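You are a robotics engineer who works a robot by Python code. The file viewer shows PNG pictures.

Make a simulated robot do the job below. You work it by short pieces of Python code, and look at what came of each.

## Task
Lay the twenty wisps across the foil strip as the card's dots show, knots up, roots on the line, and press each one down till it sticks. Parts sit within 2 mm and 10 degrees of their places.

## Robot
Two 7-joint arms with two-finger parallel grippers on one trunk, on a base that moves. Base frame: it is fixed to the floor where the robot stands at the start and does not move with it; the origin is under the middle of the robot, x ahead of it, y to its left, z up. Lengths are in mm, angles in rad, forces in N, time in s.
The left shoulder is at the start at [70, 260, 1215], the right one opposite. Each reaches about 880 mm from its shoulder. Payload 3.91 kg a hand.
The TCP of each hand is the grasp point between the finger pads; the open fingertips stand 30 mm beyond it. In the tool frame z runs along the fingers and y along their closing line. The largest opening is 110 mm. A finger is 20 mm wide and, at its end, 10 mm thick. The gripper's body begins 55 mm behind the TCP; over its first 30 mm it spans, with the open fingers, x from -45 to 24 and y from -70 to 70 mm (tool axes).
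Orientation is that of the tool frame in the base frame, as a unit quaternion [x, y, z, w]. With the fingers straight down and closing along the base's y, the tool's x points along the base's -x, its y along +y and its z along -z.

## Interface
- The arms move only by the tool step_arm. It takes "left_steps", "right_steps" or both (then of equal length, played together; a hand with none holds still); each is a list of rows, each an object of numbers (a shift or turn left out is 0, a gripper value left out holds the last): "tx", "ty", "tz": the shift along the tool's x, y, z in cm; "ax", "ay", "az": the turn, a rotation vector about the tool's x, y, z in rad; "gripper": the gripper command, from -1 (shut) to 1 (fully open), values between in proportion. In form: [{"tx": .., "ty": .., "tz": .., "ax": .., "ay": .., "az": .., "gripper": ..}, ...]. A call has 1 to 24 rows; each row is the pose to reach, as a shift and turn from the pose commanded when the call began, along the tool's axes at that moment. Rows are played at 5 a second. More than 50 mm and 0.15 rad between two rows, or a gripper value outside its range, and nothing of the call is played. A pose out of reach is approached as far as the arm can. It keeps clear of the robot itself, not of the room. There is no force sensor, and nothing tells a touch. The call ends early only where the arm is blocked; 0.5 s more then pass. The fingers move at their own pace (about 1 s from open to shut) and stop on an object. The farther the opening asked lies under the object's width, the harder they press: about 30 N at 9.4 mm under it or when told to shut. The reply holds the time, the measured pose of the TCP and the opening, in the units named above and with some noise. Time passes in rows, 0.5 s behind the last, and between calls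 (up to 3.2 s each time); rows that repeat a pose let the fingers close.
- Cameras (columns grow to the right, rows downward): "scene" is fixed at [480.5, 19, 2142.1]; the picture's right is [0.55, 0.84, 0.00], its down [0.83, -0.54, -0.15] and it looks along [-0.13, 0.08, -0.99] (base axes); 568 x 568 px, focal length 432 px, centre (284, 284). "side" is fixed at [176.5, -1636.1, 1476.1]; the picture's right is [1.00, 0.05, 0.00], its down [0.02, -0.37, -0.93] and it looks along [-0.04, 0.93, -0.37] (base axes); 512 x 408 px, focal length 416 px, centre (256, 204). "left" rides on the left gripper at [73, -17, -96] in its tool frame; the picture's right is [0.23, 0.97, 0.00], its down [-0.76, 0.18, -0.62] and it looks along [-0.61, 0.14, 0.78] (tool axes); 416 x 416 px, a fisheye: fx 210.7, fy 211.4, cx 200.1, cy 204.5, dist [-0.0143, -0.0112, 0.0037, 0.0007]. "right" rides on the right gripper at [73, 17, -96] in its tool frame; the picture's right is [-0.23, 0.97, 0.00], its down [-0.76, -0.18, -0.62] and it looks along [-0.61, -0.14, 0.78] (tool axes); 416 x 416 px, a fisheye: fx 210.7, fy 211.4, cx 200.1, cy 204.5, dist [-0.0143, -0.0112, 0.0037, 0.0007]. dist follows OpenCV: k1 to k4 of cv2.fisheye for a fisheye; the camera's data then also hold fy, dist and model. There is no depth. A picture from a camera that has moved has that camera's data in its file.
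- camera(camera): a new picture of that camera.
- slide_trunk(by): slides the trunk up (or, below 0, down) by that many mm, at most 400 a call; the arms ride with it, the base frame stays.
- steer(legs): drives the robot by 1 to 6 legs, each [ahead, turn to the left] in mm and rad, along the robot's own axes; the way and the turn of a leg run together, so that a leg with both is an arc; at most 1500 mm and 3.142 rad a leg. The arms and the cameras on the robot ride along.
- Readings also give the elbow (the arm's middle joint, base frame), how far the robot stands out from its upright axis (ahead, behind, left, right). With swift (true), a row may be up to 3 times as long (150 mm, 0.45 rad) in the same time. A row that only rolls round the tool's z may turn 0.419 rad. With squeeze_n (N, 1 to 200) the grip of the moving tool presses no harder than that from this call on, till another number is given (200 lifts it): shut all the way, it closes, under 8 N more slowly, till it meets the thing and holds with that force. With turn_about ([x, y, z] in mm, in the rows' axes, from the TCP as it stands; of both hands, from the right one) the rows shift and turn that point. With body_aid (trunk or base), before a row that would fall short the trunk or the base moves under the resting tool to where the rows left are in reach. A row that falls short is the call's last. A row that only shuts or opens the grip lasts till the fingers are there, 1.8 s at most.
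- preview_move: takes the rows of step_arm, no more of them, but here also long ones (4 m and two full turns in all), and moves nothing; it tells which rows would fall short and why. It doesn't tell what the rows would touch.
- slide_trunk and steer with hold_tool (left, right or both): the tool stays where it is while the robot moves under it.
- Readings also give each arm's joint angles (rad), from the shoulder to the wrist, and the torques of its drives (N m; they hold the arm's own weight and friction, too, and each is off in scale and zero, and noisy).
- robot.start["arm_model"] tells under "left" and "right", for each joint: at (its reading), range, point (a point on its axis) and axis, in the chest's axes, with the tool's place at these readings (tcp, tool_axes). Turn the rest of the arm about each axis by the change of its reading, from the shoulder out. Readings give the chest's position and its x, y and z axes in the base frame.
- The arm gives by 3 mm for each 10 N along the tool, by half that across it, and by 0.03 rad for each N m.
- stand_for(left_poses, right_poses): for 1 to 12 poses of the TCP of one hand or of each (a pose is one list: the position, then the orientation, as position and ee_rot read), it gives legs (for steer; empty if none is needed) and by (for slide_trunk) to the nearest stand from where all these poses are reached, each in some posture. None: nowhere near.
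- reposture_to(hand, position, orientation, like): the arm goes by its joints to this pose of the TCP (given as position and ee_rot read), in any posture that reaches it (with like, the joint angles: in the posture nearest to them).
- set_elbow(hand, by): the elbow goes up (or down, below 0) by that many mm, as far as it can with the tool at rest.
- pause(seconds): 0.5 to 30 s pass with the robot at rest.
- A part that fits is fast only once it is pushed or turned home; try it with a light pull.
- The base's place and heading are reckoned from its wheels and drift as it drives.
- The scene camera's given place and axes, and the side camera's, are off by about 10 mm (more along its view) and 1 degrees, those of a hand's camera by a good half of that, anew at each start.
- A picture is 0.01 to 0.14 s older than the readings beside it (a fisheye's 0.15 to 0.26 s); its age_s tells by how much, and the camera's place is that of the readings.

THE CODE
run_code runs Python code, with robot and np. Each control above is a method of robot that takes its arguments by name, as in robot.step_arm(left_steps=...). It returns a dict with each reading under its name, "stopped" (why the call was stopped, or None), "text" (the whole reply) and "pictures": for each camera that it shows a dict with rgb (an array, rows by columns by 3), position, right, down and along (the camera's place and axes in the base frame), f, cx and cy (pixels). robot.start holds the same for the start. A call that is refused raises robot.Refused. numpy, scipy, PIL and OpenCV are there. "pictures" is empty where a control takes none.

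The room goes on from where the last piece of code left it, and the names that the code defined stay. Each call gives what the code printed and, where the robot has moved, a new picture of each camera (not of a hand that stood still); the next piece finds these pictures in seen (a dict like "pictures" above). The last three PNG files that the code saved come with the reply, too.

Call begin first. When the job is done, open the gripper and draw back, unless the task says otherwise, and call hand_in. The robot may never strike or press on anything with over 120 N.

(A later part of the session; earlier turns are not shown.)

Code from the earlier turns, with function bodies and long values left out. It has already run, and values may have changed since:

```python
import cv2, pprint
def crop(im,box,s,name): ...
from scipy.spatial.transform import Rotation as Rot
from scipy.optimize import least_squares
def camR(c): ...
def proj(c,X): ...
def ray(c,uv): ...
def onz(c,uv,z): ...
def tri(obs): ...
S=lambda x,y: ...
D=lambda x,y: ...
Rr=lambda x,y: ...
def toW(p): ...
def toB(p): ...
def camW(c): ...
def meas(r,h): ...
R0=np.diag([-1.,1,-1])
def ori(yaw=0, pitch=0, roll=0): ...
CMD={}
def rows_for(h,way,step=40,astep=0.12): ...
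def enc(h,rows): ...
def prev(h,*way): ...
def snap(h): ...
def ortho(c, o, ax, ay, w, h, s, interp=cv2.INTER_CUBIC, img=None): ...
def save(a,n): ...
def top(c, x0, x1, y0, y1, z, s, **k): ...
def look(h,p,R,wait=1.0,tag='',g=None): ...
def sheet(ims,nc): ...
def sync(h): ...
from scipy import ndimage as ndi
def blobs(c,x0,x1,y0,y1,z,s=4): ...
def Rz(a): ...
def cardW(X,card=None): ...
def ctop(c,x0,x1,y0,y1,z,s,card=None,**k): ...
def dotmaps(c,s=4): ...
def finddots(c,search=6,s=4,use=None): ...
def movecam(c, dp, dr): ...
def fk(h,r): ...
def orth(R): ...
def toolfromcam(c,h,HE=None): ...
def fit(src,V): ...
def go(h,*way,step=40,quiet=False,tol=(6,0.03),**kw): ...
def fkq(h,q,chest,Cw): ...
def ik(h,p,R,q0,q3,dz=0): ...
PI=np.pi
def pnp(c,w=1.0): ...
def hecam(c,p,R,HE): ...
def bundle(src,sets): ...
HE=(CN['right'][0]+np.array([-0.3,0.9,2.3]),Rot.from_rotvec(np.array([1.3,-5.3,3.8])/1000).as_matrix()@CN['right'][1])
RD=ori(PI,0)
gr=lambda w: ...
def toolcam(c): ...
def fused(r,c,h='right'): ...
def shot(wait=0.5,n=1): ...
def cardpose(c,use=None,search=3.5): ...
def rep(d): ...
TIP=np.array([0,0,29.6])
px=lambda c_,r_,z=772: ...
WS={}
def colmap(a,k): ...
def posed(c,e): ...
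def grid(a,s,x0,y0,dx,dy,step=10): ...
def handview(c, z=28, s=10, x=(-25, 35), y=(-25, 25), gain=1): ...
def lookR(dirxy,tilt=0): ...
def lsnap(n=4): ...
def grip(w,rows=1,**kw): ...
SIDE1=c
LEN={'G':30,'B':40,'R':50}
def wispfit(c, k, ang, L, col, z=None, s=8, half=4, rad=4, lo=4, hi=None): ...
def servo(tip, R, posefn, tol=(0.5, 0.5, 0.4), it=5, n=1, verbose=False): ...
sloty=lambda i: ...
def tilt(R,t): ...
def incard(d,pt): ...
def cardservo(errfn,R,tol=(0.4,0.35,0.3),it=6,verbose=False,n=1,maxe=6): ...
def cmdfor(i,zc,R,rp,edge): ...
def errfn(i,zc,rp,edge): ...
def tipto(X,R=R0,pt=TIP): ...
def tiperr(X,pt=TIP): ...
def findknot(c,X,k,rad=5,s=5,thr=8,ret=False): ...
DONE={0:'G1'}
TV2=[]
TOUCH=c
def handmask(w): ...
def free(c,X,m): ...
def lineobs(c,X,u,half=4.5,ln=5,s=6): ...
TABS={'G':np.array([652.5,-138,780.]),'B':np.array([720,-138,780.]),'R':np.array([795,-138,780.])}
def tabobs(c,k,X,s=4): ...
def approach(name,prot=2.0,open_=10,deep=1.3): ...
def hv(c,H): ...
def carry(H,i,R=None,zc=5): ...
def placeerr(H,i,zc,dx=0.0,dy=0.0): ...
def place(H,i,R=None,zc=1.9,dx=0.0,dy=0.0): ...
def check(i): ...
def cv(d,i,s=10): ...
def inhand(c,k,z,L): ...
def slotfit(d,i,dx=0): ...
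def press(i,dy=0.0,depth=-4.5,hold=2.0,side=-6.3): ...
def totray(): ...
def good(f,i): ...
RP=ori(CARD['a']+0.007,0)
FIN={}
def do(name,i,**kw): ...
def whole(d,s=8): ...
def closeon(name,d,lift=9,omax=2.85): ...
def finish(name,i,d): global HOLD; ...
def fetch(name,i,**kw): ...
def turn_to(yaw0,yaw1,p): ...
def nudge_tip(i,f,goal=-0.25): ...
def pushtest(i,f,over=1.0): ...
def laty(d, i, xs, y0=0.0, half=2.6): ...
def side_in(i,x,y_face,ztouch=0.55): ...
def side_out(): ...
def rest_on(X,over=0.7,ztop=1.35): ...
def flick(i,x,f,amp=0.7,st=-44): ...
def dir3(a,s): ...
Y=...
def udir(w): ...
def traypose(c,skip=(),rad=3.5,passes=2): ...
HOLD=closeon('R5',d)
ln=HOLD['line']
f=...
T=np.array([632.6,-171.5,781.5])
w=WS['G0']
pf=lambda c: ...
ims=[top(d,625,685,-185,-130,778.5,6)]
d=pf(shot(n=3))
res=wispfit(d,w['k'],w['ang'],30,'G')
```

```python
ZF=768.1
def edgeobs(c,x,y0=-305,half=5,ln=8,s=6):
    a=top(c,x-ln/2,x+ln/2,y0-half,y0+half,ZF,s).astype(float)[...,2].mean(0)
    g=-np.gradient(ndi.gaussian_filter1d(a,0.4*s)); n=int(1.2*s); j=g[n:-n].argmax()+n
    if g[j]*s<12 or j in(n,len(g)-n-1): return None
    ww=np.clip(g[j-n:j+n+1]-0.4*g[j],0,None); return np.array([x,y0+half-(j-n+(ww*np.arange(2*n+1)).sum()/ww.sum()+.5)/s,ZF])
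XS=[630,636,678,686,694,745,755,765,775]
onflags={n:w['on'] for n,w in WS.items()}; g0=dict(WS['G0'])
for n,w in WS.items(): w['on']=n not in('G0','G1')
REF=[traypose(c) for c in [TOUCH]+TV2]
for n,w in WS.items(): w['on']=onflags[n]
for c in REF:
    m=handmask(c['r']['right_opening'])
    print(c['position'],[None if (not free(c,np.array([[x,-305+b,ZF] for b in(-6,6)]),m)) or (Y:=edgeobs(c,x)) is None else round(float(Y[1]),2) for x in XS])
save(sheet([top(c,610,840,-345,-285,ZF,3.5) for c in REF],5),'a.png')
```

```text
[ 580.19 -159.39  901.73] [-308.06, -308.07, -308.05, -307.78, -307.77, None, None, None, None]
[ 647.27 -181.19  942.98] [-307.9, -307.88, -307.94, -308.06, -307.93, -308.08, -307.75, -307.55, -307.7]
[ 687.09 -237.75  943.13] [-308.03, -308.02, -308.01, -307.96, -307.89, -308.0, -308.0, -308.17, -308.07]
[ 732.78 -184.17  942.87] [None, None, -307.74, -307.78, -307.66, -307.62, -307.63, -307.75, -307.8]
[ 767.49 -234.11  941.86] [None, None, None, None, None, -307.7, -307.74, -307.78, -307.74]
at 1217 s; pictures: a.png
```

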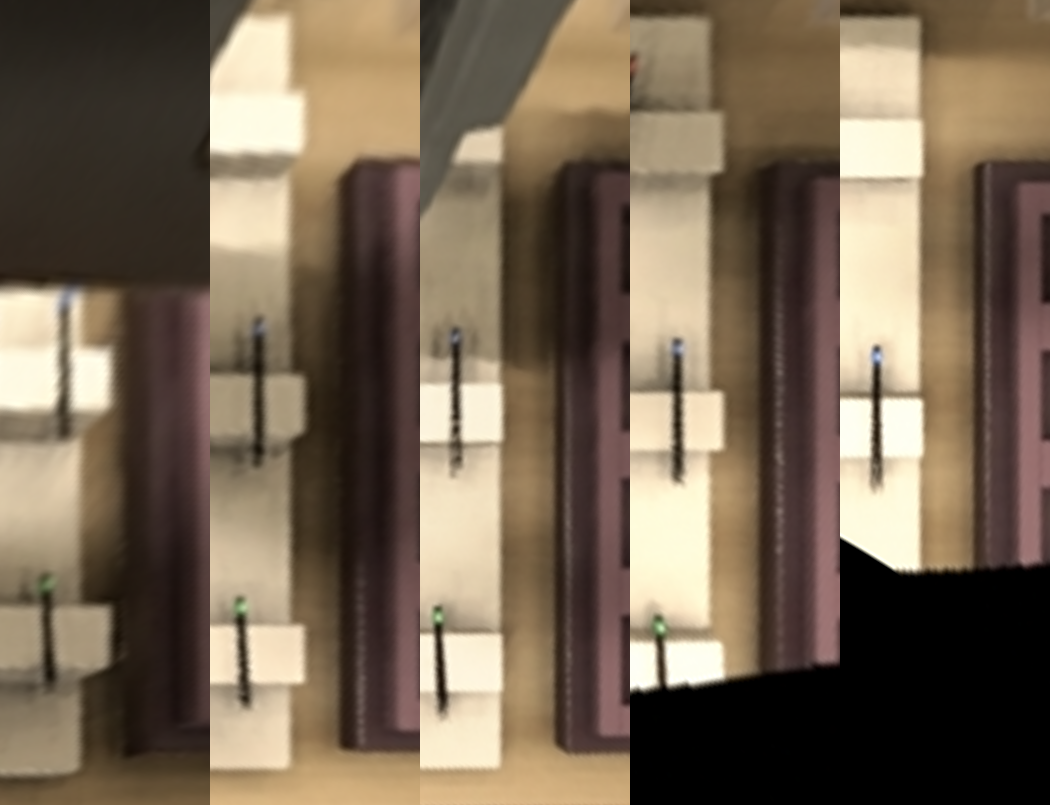

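```python
def traypose(c,skip=(),rad=3.5,passes=2):
    m=handmask(c['r']['right_opening']); x=np.zeros(6); p0=(c['pm']*1.0+(c['fk']-[0,0,0.7])*1.0)/2-c['pm']; x[:3]=p0; cc=posed(c,x)
    for ps in range(passes):
        KP=[];LP=[]
        for n,w in WS.items():
            if not w['on'] or n in skip: continue
            if free(cc,w['k']+np.array([[4,3,0],[-4,3,0],[4,-3,0],[-4,-3,0]]),m):
                Y=findknot(cc,w['k'],n[0],rad=rad if ps==0 else 2,thr=12)
                if Y is not None: KP.append((w['k'],proj(cc,Y)[0],0.3))
            u=udir(w); v=np.array([u[1],-u[0],0]); v/=np.linalg.norm(v)
            for s_ in np.arange(7,LEN[n[0]]-8,7):
                X=w['k']-u*s_-[0,0,0.4]
                if not free(cc,X+np.array([a*u+b*v for a in(-3,3) for b in(-4,4)]),m): continue
                Y=lineobs(cc,X,u,half=6 if ps==0 else 4.5)
                if Y is not None: LP.append((X,v,proj(cc,Y)[0]))
        if cc['position'][1]>-300:
          for xe in XS:
            if free(cc,np.array([[xe+a,-307.9+b,ZF] for a in(-4,4) for b in(-6,6)]),m):
                Y=edgeobs(cc,xe,-307.9)
                if Y is not None: LP.append((np.array([xe,-307.9,ZF]),np.array([0,0.7,0]),proj(cc,Y)[0]))
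        for k,X in TABS.items():
            if free(cc,X+np.array([[9,4,0],[-9,4,0],[9,-4,0],[-9,-4,0]]),m):
                Y=tabobs(cc,k,X)
                if Y is not None: KP.append((X,proj(cc,Y)[0],0.5))
        def f(x):
            q=posed(c,x); d=[]
            if KP: d.append(((proj(q,np.array([k[0] for k in KP]))-np.array([k[1] for k in KP]))/np.array([k[2] for k in KP])[:,None]).ravel())
            if LP:
                X=np.array([l[0] for l in LP]); Y=onz(q,np.array([l[2] for l in LP]),X[:,2]); d.append(((Y-X)*np.array([l[1] for l in LP])).sum(1)/0.25)
            d=np.concatenate(d) if d else np.zeros(0)
            return np.r_[d/(1+d**2/3)**.38,(x[:3]-p0)/[1.0,1.0,0.8],x[3:]/1.5]
        s=least_squares(f,x); x=s.x; cc=posed(c,x)
    d=cc; d['p']=c['pm']+x[:3]; d['R']=Rot.from_rotvec(x[3:]/1000).as_matrix()@c['Rm']; d['n']=(len(KP),len(LP)); d['tip']=d['p']+d['R']@TIP
    d['rms']=np.median(np.abs(s.fun[:-6])) if len(s.fun)>6 else 9; d['sd']=np.sqrt(np.diag(np.linalg.inv(s.jac.T@s.jac)))[:3]; return d
go('right',([690,-190,850],),quiet=True); turn_to(PI,0,np.array([690,-190,850.]))
go('right',([695,-165,828],R0,gr(10)),quiet=True)
d=traypose(shot(n=3),skip=['G0']); res=wispfit(d,WS['G0']['k'],0.02,30,'G'); print(d['n'],d['sd'],res)
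WS['G0']['k'],WS['G0']['ang']=res[0],res[1]
d=approach('G0',open_=9)
save(handview(d,z=27,gain=1.6,x=(-15,45),y=(-25,35)),'a.png')
```

```text
(1, 9) [0.35 0.35 0.37] (array([ 666.7 , -146.48,  779.  ]), np.float64(0.023797629919189163), np.float64(-0.0291964122692922), np.float64(1.0))
G0 approach err [-0.49 -0.37  0.29] (0, 8) sd [1.   0.2  0.32] open 9.9
at 1232 s; pictures: scene, right, side, a.png
```

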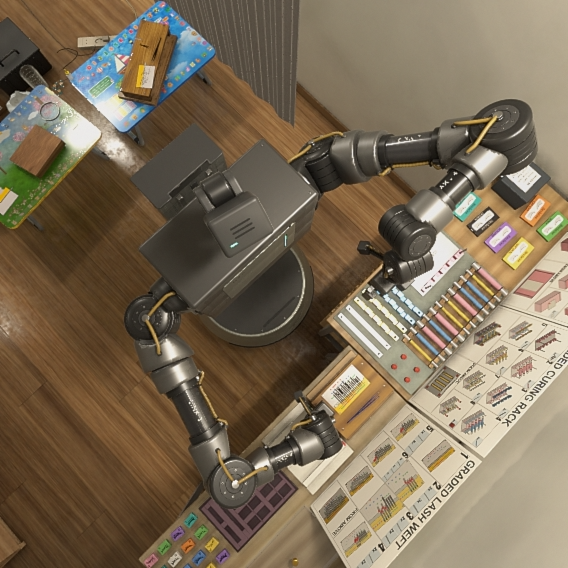

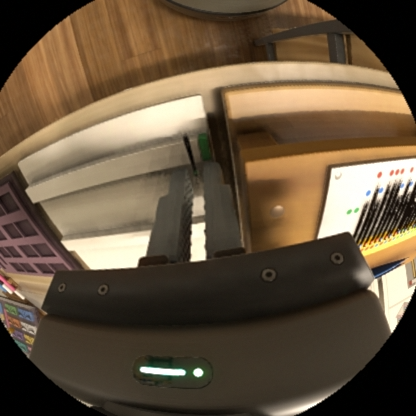

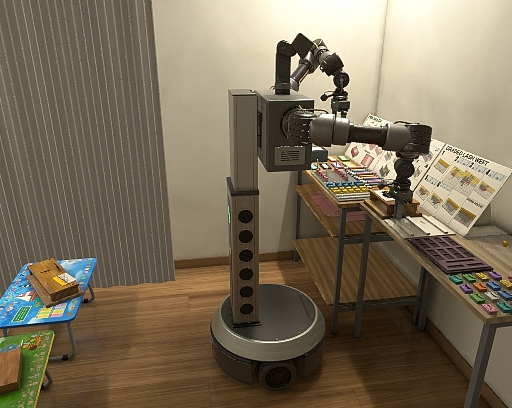

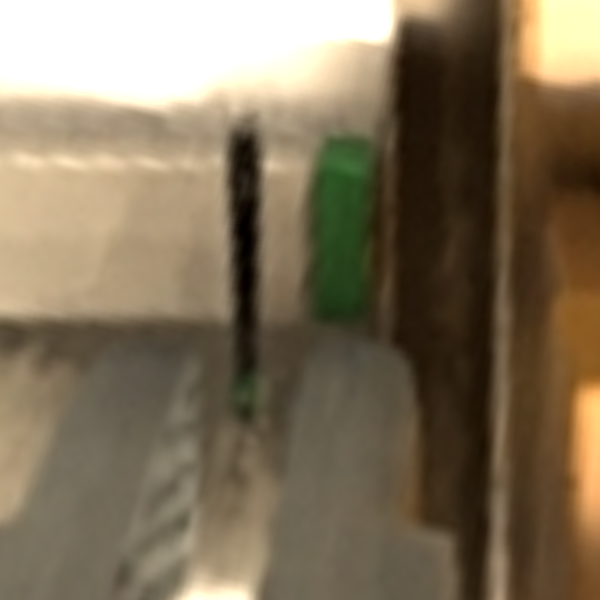

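```python
def knot_in_hand(c,k,col):
    a=ortho(toolcam(c),[k[0]+5,k[1]-1.2,k[2]],[0,1,0],[-1,0,0],2.4,10,10).astype(float); m=ndi.gaussian_filter1d(colmap(a,col).mean(1),4)
    j=m[15:-15].argmax()+15; ww=np.clip(m-(m[j]+m.min())/2,0,None); ww[np.abs(np.arange(len(m))-j)>25]=0
    return k[0]+5-((ww*np.arange(len(m))).sum()/ww.sum()+.5)/10, m[j]-m.min()
print('before',knot_in_hand(d,[5.5,-0.4,26.5],'G'))
HOLD=closeon('G0',d); HOLD['app']=d; ln=HOLD['line']
kk=[knot_in_hand(HOLD[n],[5.5,0,26.5],'G') for n in('pre','post')]; print(kk,ln[:,2])
save(sheet([handview(c,z=26.7,gain=1.8,x=(-5,40),y=(-10,10)) for c in(d,HOLD['pre'],HOLD['post'])],3),'b.png')
```

```text
before (np.float64(6.27414882888737), np.float64(13.077421744614687))
G0 open 2.6 2.6 knot in tool [ 5.99  0.   25.86] protrusion 2.84 line [ 0.   -0.08  0.   -0.08 -0.33]
[(np.float64(6.467508914541331), np.float64(8.349793749524093)), (np.float64(6.605860042643137), np.float64(7.447322492317703))] [2.5  2.67 2.83 3.   3.17]
at 1235 s; pictures: scene, right, side, b.png
```

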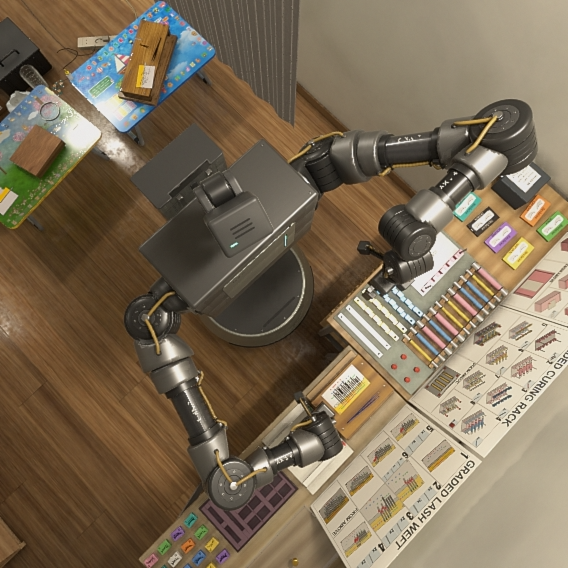

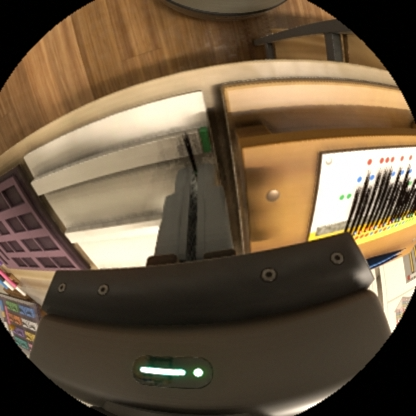

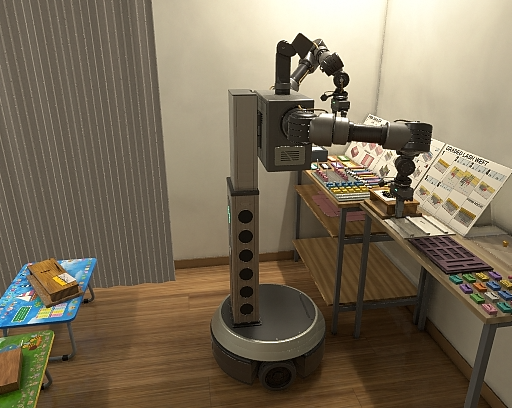

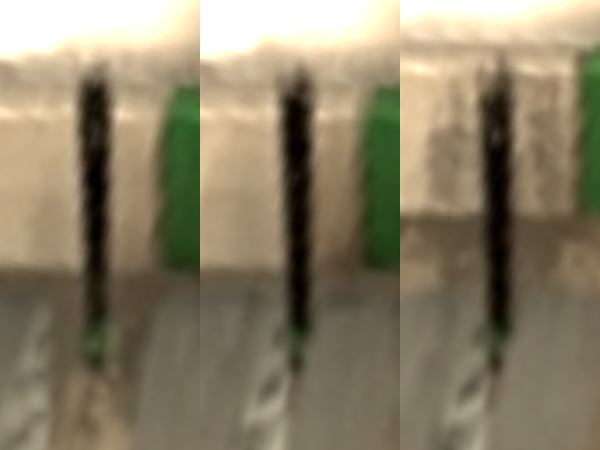

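```python
HOLD['k']=np.array([6.15,0,26.2])
carry(HOLD,18,RP); f=place(HOLD,18,RP,dx=-0.3,dy=0.05)
if good(f,18): f,d=press(18,dy=f[1],side=-6.8); DONE[18]='G0'; FIN[18]=f
else: d=HOLD['after']
save(whole(d),'a.png')
```

```text
slot 18 servo [ 0.02  0.37 -0.14] at release [-0.15  0.22  0.07] open 7.1 -> dx,dy,deg [-0.59 -0.21  0.7 ]
press 18 first touch [-16.8   -6.45   1.7 ] pressed z 0.50 torque 21.9 18.23 -> dx,dy,deg [-0.53 -0.24  0.66]
at 1257 s; pictures: scene, right, side, a.png
```

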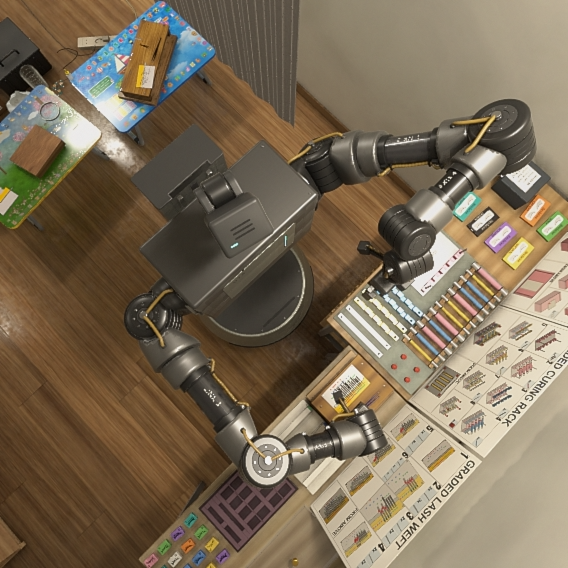

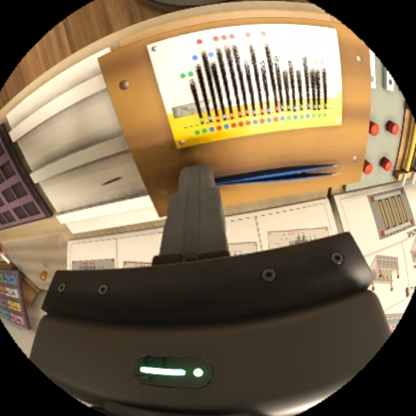

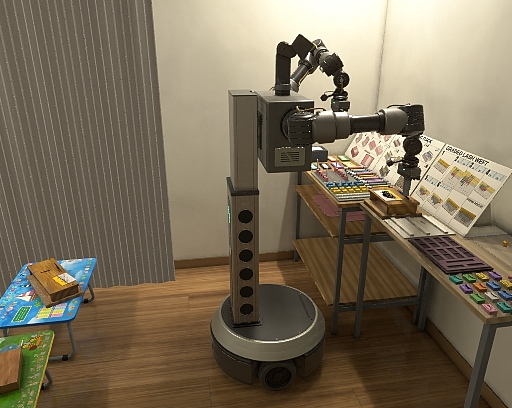

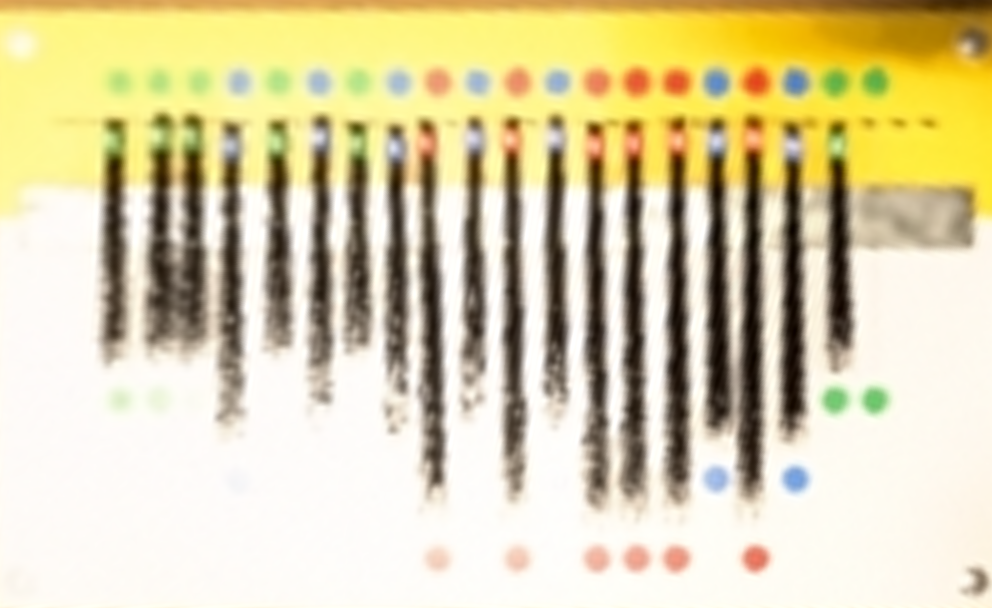

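```python
totray(); go('right',([790,-200,890],R0,-1.0),quiet=True)
w=WS['G6']; ims=[]
go('right',([822,-205,822],),step=20,quiet=True)
d=traypose(shot(n=5)); print(d['n'],d['sd']); ims.append(top(d,750,778,-210,-165,768.8,20))
Rv=ori(0,0.85); pv=np.array([712,-190,830.])-Rv@HE[0]; print(pv,pv+Rv@[-10,0,30],pv+Rv@[10,0,30])
go('right',([800,-205,870],),(pv+[0,0,30],Rv),quiet=True); go('right',(pv,),step=8,quiet=True)
d=traypose(shot(n=5)); ims.append(top(d,750,778,-210,-165,768.8,20))
save(sheet(ims,1),'a.png')
```

```text
(2, 7) [0.15 0.21 0.3 ]
[ 830.38 -207.9   822.78] [ 859.51 -207.9   810.49] [ 846.31 -207.9   795.47]
at 1267 s; pictures: scene, right, side, a.png
```

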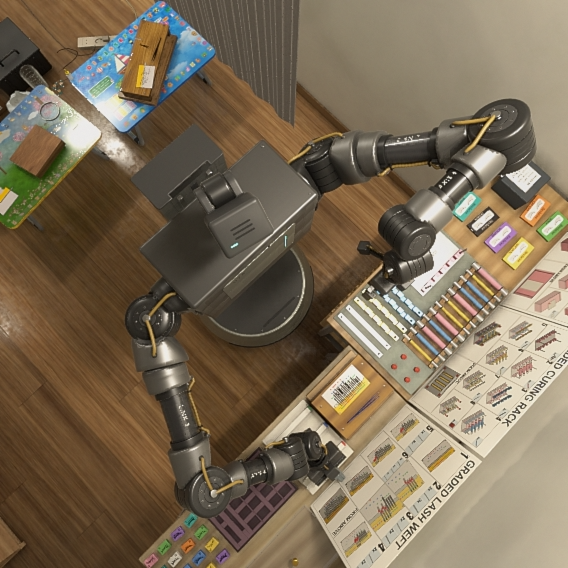

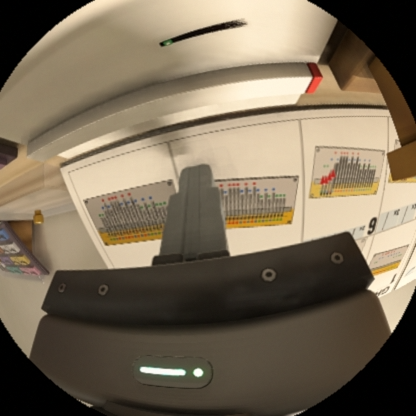

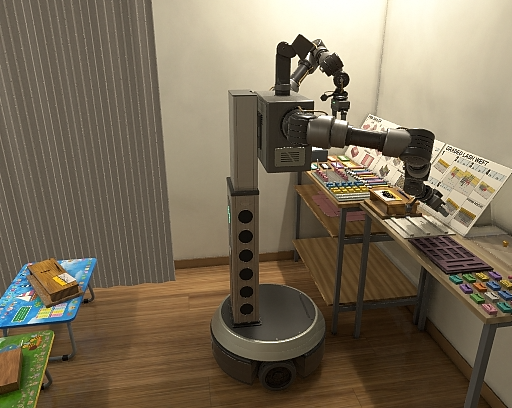

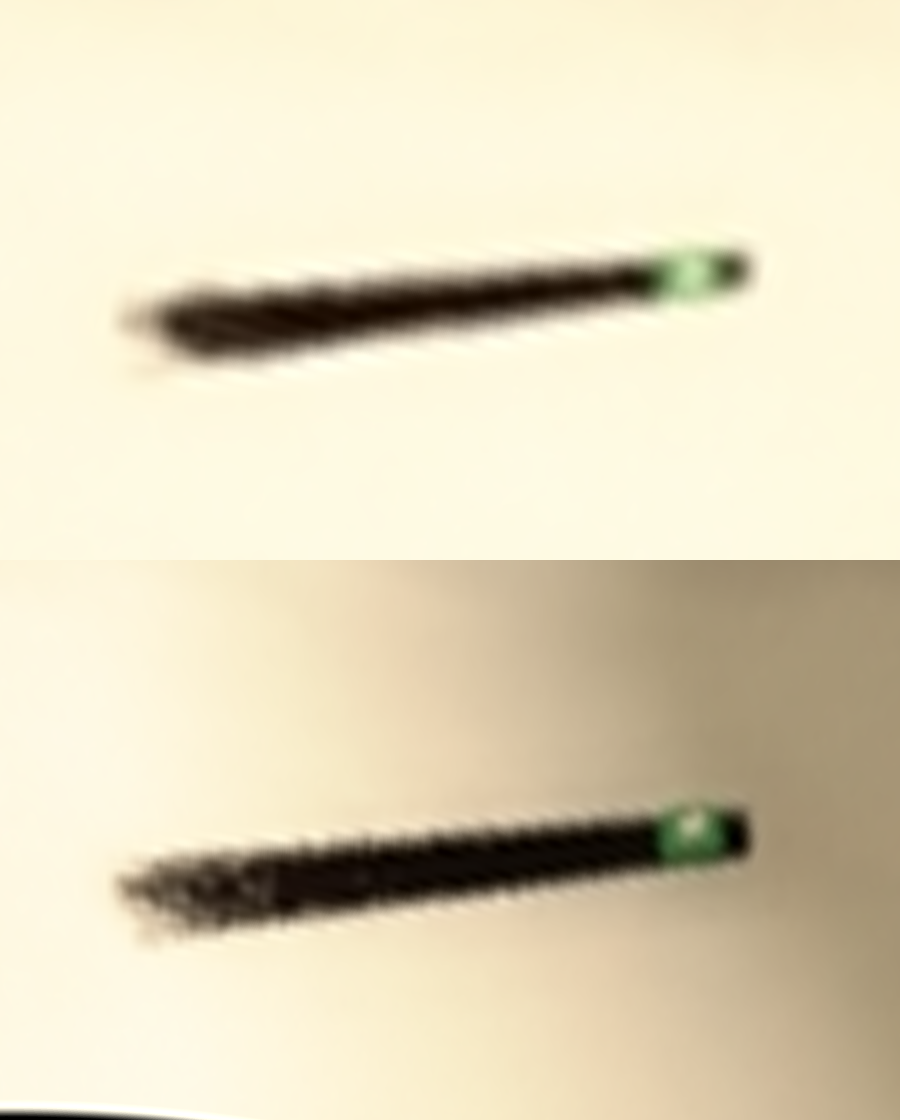

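```python
Rv=ori(0,1.05); pv=np.array([703,-195,806.])-Rv@HE[0]; print(pv)
go('right',(pv+[0,0,12],Rv),step=10,quiet=True); go('right',(pv,),step=5,quiet=True)
c=shot(0.8,n=6); print(c['position'])
def sidecrop(c,K,u):
    # centre on the knot, view in the vertical plane of the wisp
    a=ortho(c,K+u*8+[0,0,6],-u,[0,0,-1],24,12,36); return a
w=WS['G6']; Kc=findknot(c,w['k'],'G',rad=4); K2=findknot(SIDE1,np.array([739.8,-292.3,778.5]),'B',rad=4)
save(sheet([sidecrop(c,Kc,udir(w)),sidecrop(SIDE1,K2,np.array([1.,0,0]))],1)*1.3,'a.png')
go('right',(pv+[-15,0,50],),step=15,quiet=True); go('right',([770,-200,870],R0),quiet=True)
```

```text
[ 820.45 -212.9   822.44]
[ 702.62 -193.56  806.66]
at 1274 s; pictures: scene, right, side, a.png
```

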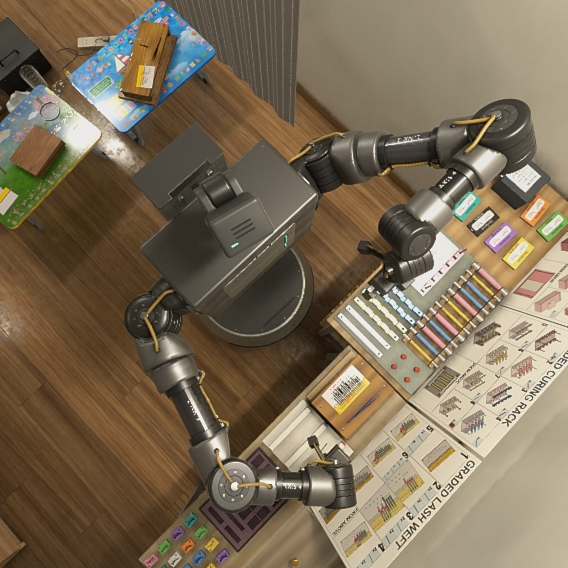

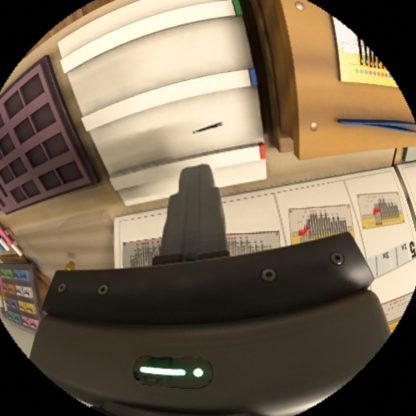

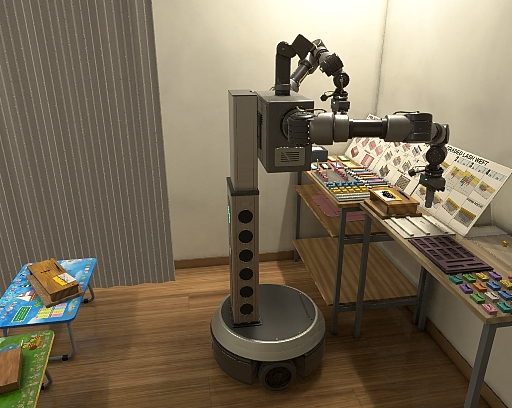

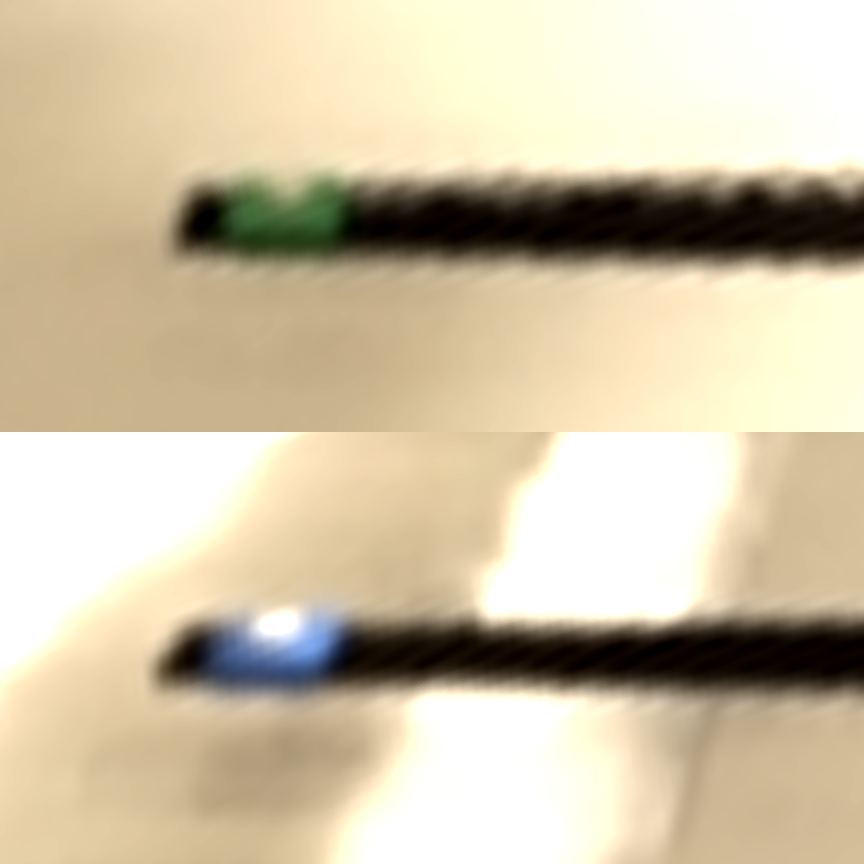

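```python
def scenepts(c,uv):
    D=ray(c,uv); o=c['position']; out=[]
    nrm=np.array([-0.866,0,0.5])
    for dv in D:
        best=None
        if dv[2]<0:
            X=o+dv*(833-o[2])/dv[2]
            if 638<X[0]<780 and -120<X[1]<80: best=X
        if best is None and dv@nrm<0:
            X=o+dv*((np.array([855,0,760])-o)@nrm)/(dv@nrm)
            if 763<X[2]<1015 and -335<X[1]<85: best=X
        if best is None and dv[2]<0:
            X=o+dv*(770-o[2])/dv[2]
            if 612<X[0]<860 and -650<X[1]<-130: best=X
            elif X[0]<570 and X[1]<-60: best=o+dv*(0-o[2])/dv[2]
        out.append(best if best is not None else np.full(3,np.nan))
    return np.array(out)
def gray2(c):
    g=np.log(c['rgb'].astype(np.float32).mean(2)+12); g=g-cv2.GaussianBlur(g,(0,0),4)
    return np.clip(cv2.resize(g,None,fx=2,fy=2,interpolation=cv2.INTER_CUBIC)*220+128,0,255).astype(np.uint8)
def voref(d):
    m=cv2.dilate(handmask(12),np.ones((17,17),np.uint8)); g=gray2(d)
    p=cv2.goodFeaturesToTrack(g,400,0.02,10,mask=cv2.resize(1-m,None,fx=2,fy=2,interpolation=cv2.INTER_NEAREST),blockSize=9)[:,0]
    X=scenepts(d,(p+.5)/2-.5); ok=~np.isnan(X[:,0]); return dict(d=d,g=g,p=p[ok],X=X[ok])
def vo(ref,c):
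    q,st,er=cv2.calcOpticalFlowPyrLK(ref['g'],gray2(c),ref['p'].reshape(-1,1,2).copy(),None,winSize=(21,21),maxLevel=2,criteria=(3,50,0.002))
    ok=st[:,0]==1; U=((q[:,0]+.5)/2-.5)[ok]; X=ref['X'][ok]; d0=ref['d']
    def pose(x): return d0['p']+x[:3],Rot.from_rotvec(x[3:]/1000).as_matrix()@d0['R']
    def f(x):
        e=(proj(hecam(c,*pose(x),HE),X)-U).ravel()/0.08
        return np.r_[e/(1+e**2/2)**.4,x[3:]/2]
    s=least_squares(lambda x:np.r_[(proj(hecam(c,*pose(x),HE),X)-U).ravel(),x[3:]/20],np.zeros(6),loss='soft_l1',f_scale=0.2); s=least_squares(f,s.x)
    p,R=pose(s.x); d=hecam(c,p,R,HE); d['p'],d['R']=p,R; d['tip']=p+R@TIP; d['n']=int(ok.sum()); d['rms']=np.median(np.linalg.norm(proj(d,X)-U,axis=1)); return d
w=WS['G6']; YG=w['ang']+PI; RG=ori(YG,0); TG=w['k']-udir(w)*14.0; TG[2]=ZF+3
turn_to(0,YG,np.array([763,-190,860.])); go('right',(TG+[0,0,29.6+12],RG,gr(10)),step=15,quiet=True); go('right',(TG+[0,0,29.6],),step=5,quiet=True)
d=servo(TG,RG,traypose,tol=(0.4,0.7,0.8),verbose=True,n=2); print(d['sd'])
go('right',(CMD['right'][0]+[0,0,ZF-1.5-d['tip'][2]],),step=1.5,quiet=True)
d=traypose(shot(n=5)); print('touch',d['tip'],d['p']-d['cmd'][0]); VR=voref(d); print(len(VR['p']))
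for dz in(0,-0.6,-0.6,0.6,0.6):
    if dz: go('right',(CMD['right'][0]+[0,0,dz],),quiet=True)
    e=vo(VR,shot(n=3)); print(dz,e['tip']-d['tip'],Rot.from_matrix(e['R']@RG.T).as_rotvec()*1000,e['n'],'%.3f'%e['rms'])
save(handview(d,z=29,gain=1.5,x=(-20,30),y=(-20,20)),'a.png')
```

```text
e [ 0.21 -0.41  0.75] (2, 0)
[0.45 0.65 0.61]
touch [ 762.23 -184.42  767.8 ] [-0.43  1.22  0.45]
53
0 [0. 0. 0.] [-1.75  1.85  1.13] 53 0.008
-0.6 [ 0.05  0.   -0.03] [-0.2  -0.08  1.41] 53 0.057
-0.6 [ 0.05  0.02 -0.04] [-0.18 -0.5   1.01] 53 0.070
0.6 [ 0.02  0.01 -0.03] [ 0.11 -0.55  1.19] 53 0.107
0.6 [ 0.03  0.   -0.02] [-0.62 -0.02  1.03] 53 0.058
at 1286 s; pictures: scene, right, side, a.png
```

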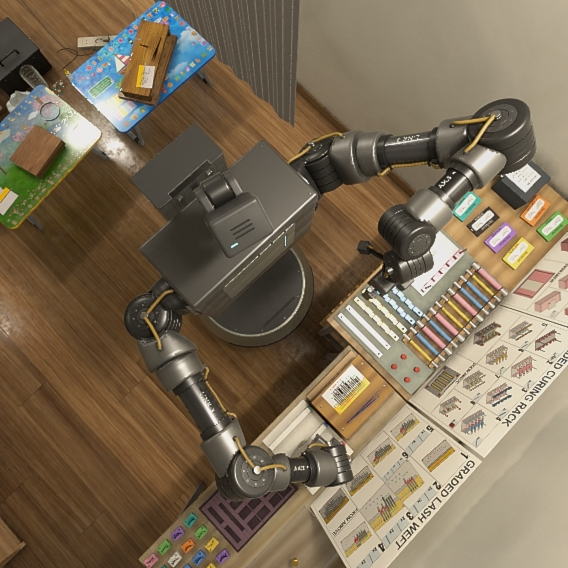

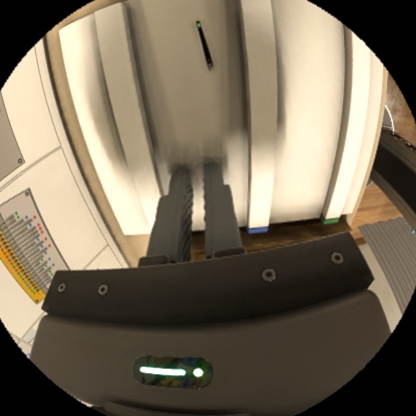

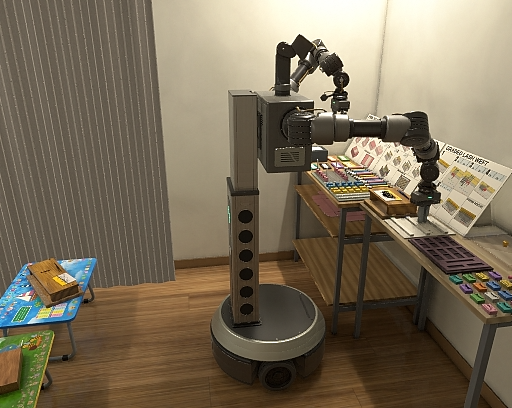

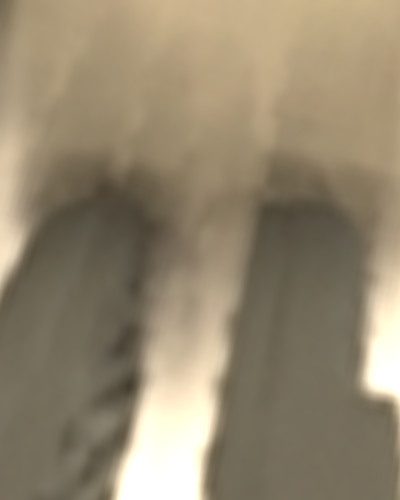

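```python
dT=d
go('right',(CMD['right'][0]+[0,0,15],),step=4,quiet=True)
d=traypose(shot(n=4),skip=['G6']); print(d['tip'],d['n'],d['r']['right_opening'],WS['G6']['k'],WS['G6']['ang'],TG)
save(sheet([grid(top(c,725,795,-315,-160,768.8,6),6,-160,795,-1,-1) for c in(dT,d)],1),'a.png')
```

```text
[ 762.38 -185.52  780.56] (2, 0) 9.9 [ 764.29 -199.49  768.71] -1.4587357786880844 [ 762.72 -185.58  771.1 ]
at 1287 s; pictures: scene, right, side, a.png
```

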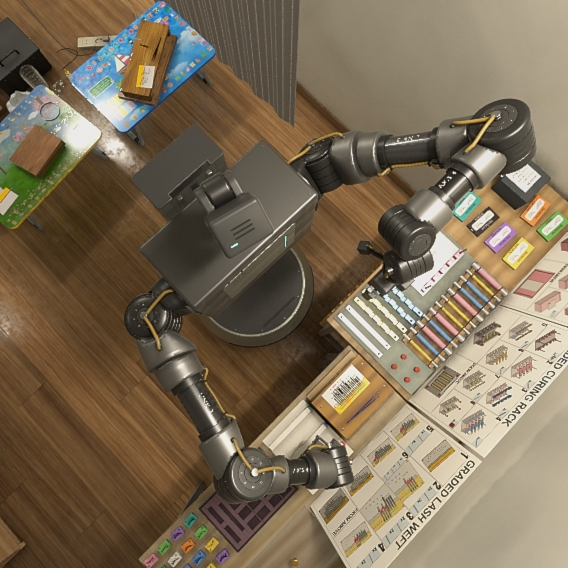

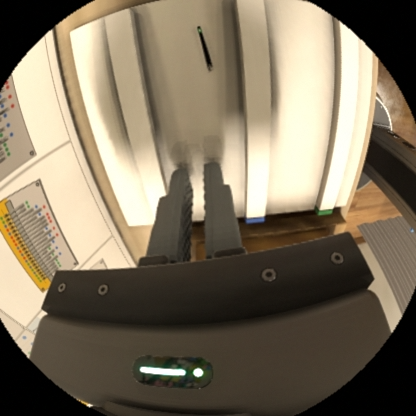

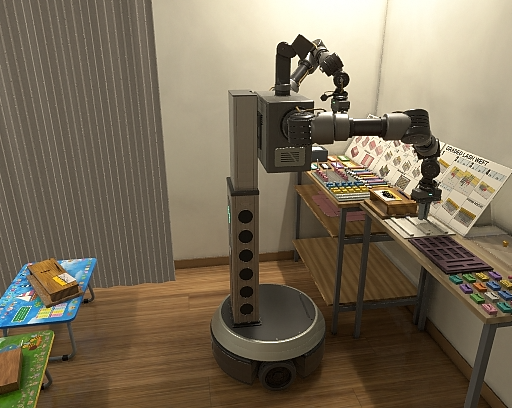

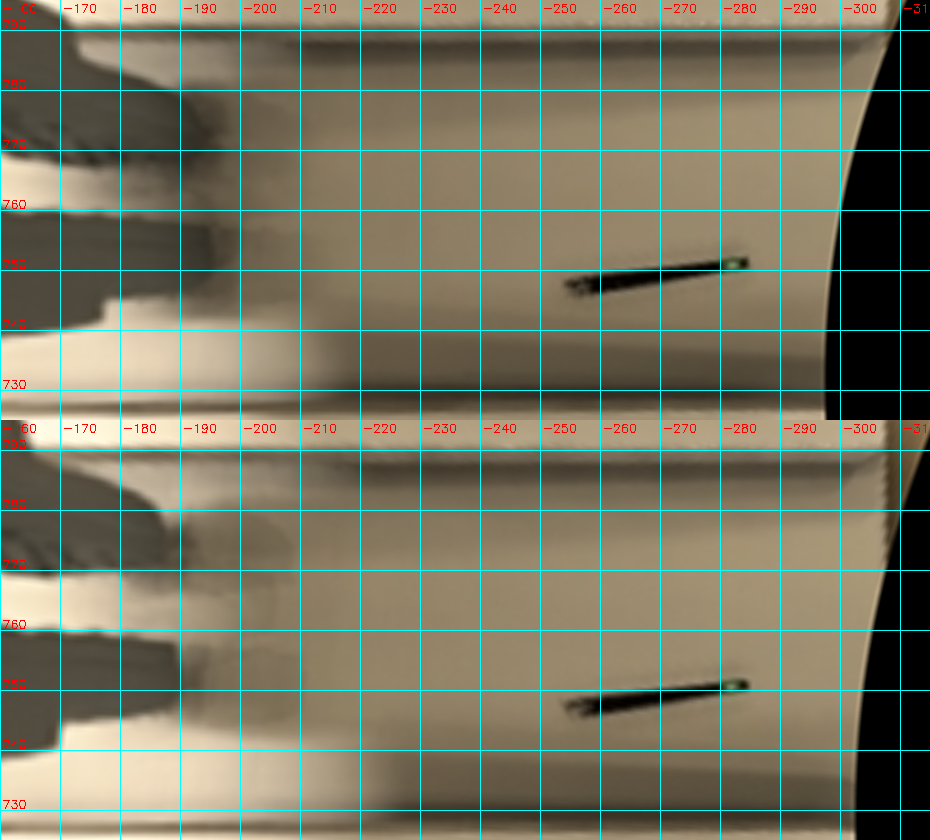

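```python
w=WS['G6']; res=wispfit(d,np.array([751,-282,769.0]),-1.42,30,'G'); print(res); w['k'],w['ang']=res[0],res[1]
go('right',([763,-200,860],),step=20,quiet=True); turn_to(YG,0,np.array([775,-270,860.]))
go('right',([800,-285,830],),step=15,quiet=True)
d=traypose(shot(n=4),skip=['G6']); res=wispfit(d,w['k'],w['ang'],30,'G'); print(res,d['n'],d['sd']); w['k'],w['ang']=res[0],res[1]
Rv=ori(0,1.05); pv=np.array([690,-278,807.])-Rv@HE[0]
go('right',([790,-290,870],),(pv+[0,0,35],Rv),quiet=True); go('right',(pv,),step=7,quiet=True)
c=shot(0.8,n=6); print(c['position']); Kc=findknot(c,w['k'],'G',rad=4); print(Kc)
save(sidecrop(c,Kc,udir(w))*1.3,'a.png')
go('right',(pv+[-15,0,50],),step=15,quiet=True); go('right',([760,-270,860],R0),quiet=True)
```

```text
(array([ 750.41, -281.66,  769.  ]), np.float64(-1.430045457461882), np.float64(-0.03136823852137749), np.float64(1.0))
(array([ 751.03, -281.79,  769.  ]), np.float64(-1.428327439382596), np.float64(-0.061414911183470845), np.float64(1.0)) (1, 7) [0.5  0.22 0.48]
[ 690.   -276.45  805.38]
[ 750.3  -281.58  769.  ]
at 1302 s; pictures: scene, right, side, a.png
```

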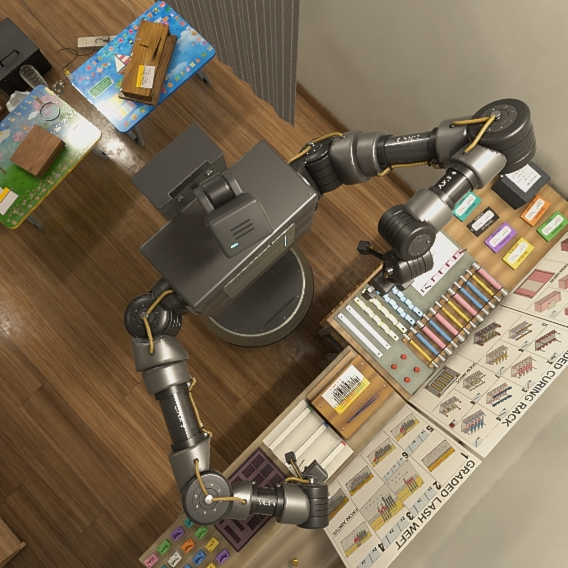

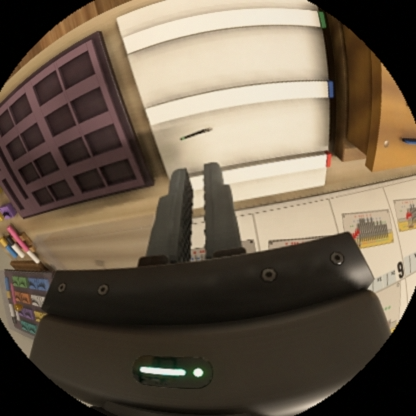

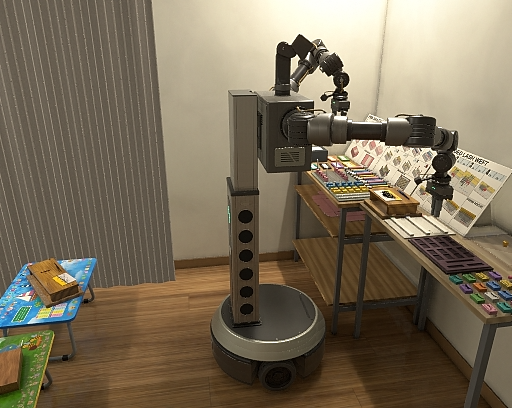

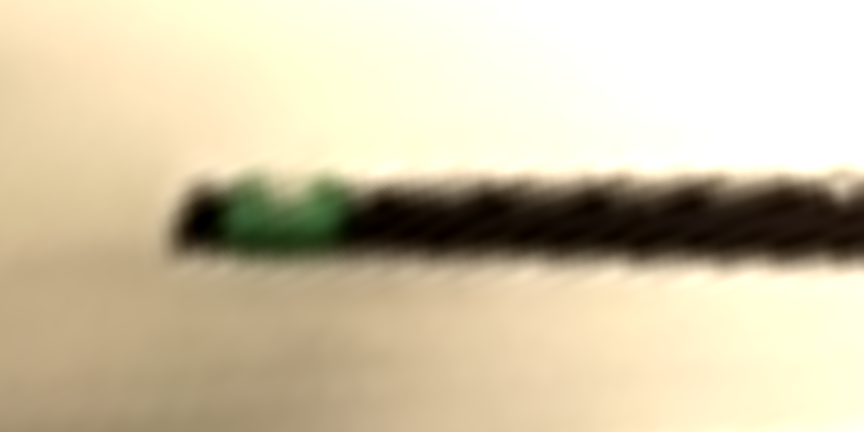

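```python
YG=w['ang']+PI; RG=ori(YG,0); TG=w['k']-udir(w)*14.0; TG[2]=ZF
turn_to(0,YG,np.array([750,-270,860.]))
def wisp_in_tool(d,h):
    # wisp on the floor, h mm under the fingertips: knot and line in the tool frame
    tc=toolcam(d); z=29.6+h-0.9
    a=ortho(tc,[24,-6,z],[0,1,0],[-1,0,0],12,20,8).astype(float); m=ndi.gaussian_filter(colmap(a,'G'),3); i,j=np.unravel_index(m.argmax(),m.shape)
    ww=np.clip(m-(m[i,j]+np.median(m))/2,0,None); yy,xx=np.mgrid[:m.shape[0],:m.shape[1]]; ww[np.hypot(yy-i,xx-j)>22]=0; ci,cj=ndi.center_of_mass(ww)
    return np.array([24-(ci+.5)/8,-6+(cj+.5)/8]),m[i,j]-np.median(m)
ims=[]
for h,st in((30,15),(14,6),(7,3),(3.5,2)):
    go('right',(TG+[0,0,29.6+h],RG,gr(11)),step=st,quiet=True)
    d=traypose(shot(n=3),skip=['G6']); k,a=wisp_in_tool(d,d['tip'][2]-ZF); print(h,d['tip'],d['n'],k,'%.1f'%a,d['r']['right_opening'])
    ims.append(handview(d,z=29+d['tip'][2]-ZF,gain=1.6,x=(-20,30),y=(-15,15),s=8))
    if a<6 or abs(k[1])>3: break
save(sheet(ims,4),'a.png')
```

```text
30 [ 749.15 -266.49  798.43] (0, 0) [15.7   0.87] 30.3 10.9
14 [ 748.2  -266.87  781.35] (0, 0) [15.08  0.27] 24.9 10.9
7 [ 748.79 -266.86  775.25] (0, 0) [14.89  0.66] 24.9 10.9
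3.5 [ 749.63 -267.14  771.56] (0, 0) [14.91  0.97] 22.4 10.9
at 1311 s; pictures: scene, right, side, a.png
```

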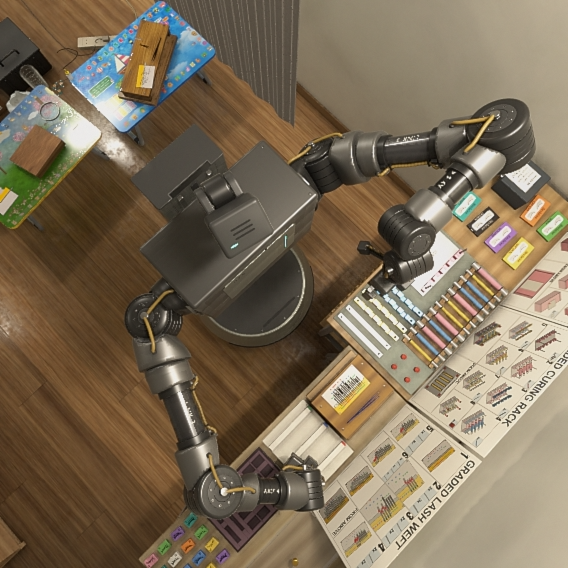

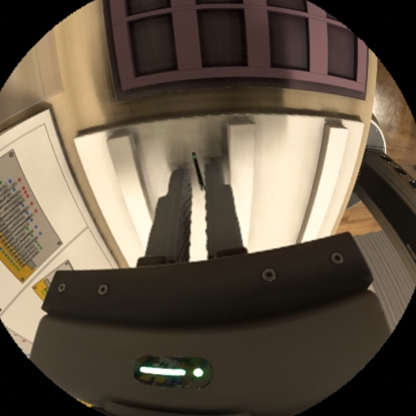

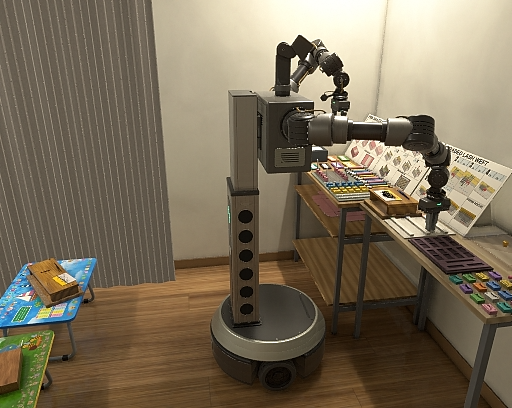

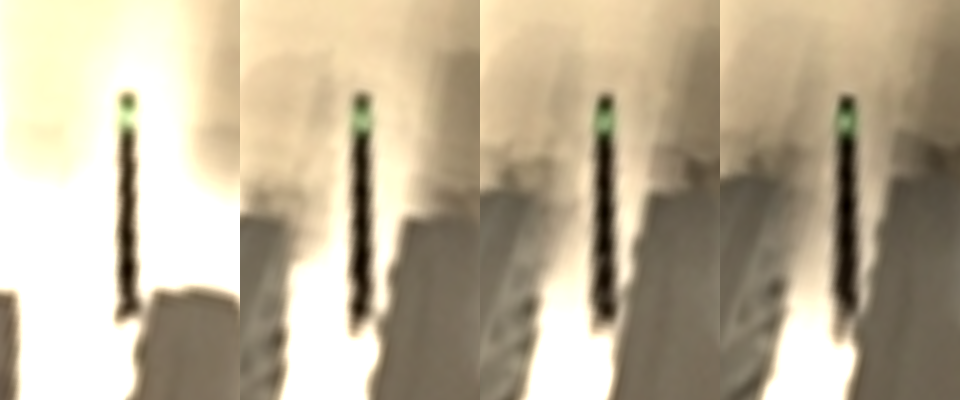

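```python
go('right',(CMD['right'][0]+RG@[0.5,0.8,0],),quiet=True); grip(7.8); robot.pause(seconds=0.5)
d=traypose(shot(n=2),skip=['G6']); print(d['tip'],wisp_in_tool(d,d['tip'][2]-ZF),d['r']['right_opening'])
go('right',(TG*[0,0,1]+CMD['right'][0]*[1,1,0]+[0,0,29.6-2.0],),step=1.2,quiet=True)
d=traypose(shot(n=5),skip=['G6']); VR=voref(d); print('touch',d['tip'],len(VR['p']),wisp_in_tool(d,0))
go('right',(CMD['right'][0]+[0,0,-0.8],),quiet=True); e=vo(VR,shot(n=3)); z0=e['tip'][2]; print('deeper',e['tip']-d['tip'],e['rms'])
go('right',(CMD['right'][0]+[0,0,2.6],),step=1.3,quiet=True)
def hover(lo=0.12,hi=0.42,ytol=0.6,n=14):
    for it in range(n):
        e=vo(VR,shot(n=3)); h=e['tip'][2]-z0; k,a=wisp_in_tool(e,h); print('  h %.2f'%h,k,'%.3f'%e['rms'])
        if lo<h<hi and abs(k[1])<ytol: return e,h,k
        dz=0.35 if h<0.06 else (lo+hi)/2-h
        go('right',(CMD['right'][0]+[0,0,dz*0.8]+RG@[0,k[1]*0.7 if abs(k[1])>0.3 else 0,0],),quiet=True)
    return e,h,k
e,h,k=hover()
```

```text
[ 748.45 -268.48  770.33] (array([14.63,  0.63]), np.float64(19.3979095106087)) 8.5
touch [ 748.86 -268.12  768.06] 97 (array([14.43,  0.29]), np.float64(17.886276717117486))
deeper [ 0.16  0.01 -0.02] 0.03721188524544768
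  h 0.01 [14.63  0.15] 0.045
  h -0.01 [14.58  0.04] 0.038
  h -0.03 [14.36 -0.95] 0.102
  h -0.02 [14.1   0.17] 0.093
  h -0.03 [14.13  0.18] 0.097
  h 0.86 [13.65  0.39] 0.101
  h 0.83 [13.91  0.39] 0.091
  h 0.41 [15.1 -0.7] 0.080
  h 0.27 [14.48 -0.35] 0.054
at 1325 s; pictures: scene, right, side
```

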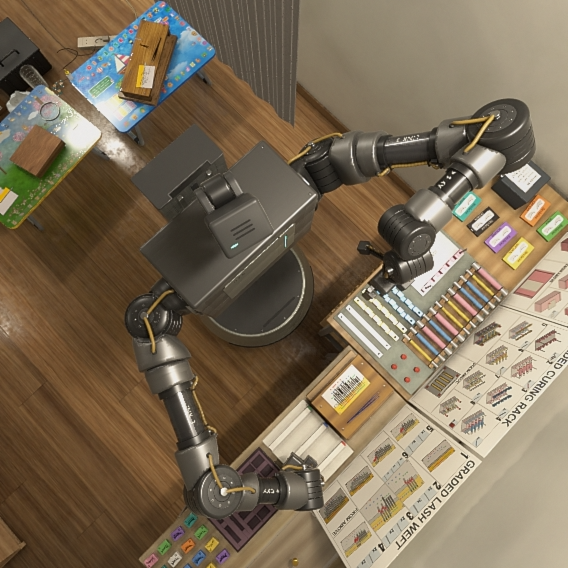

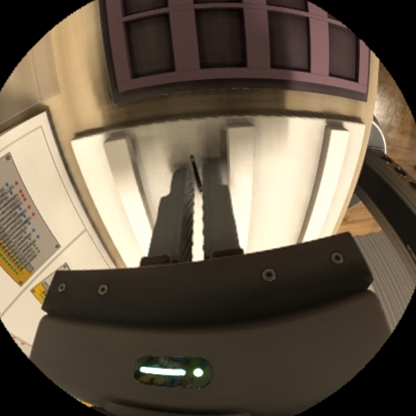

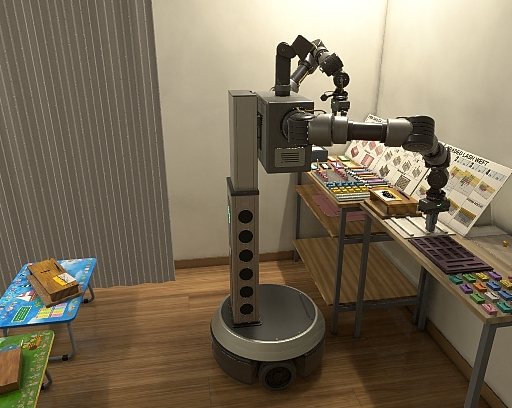

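```python
e0=e; grip(2.22); e=vo(VR,shot(1.0,n=3)); h=e['tip'][2]-z0; print('h %.2f'%h,wisp_in_tool(e,h),e['r']['right_opening'])
save(sheet([handview(c,z=29,gain=1.8,x=(-15,25),y=(-12,12),s=12) for c in(e0,e)],2),'a.png')
```

```text
h -0.01 (array([12.95, -0.4 ]), np.float64(22.875713227587454)) 3.2
at 1328 s; pictures: scene, right, side, a.png
```

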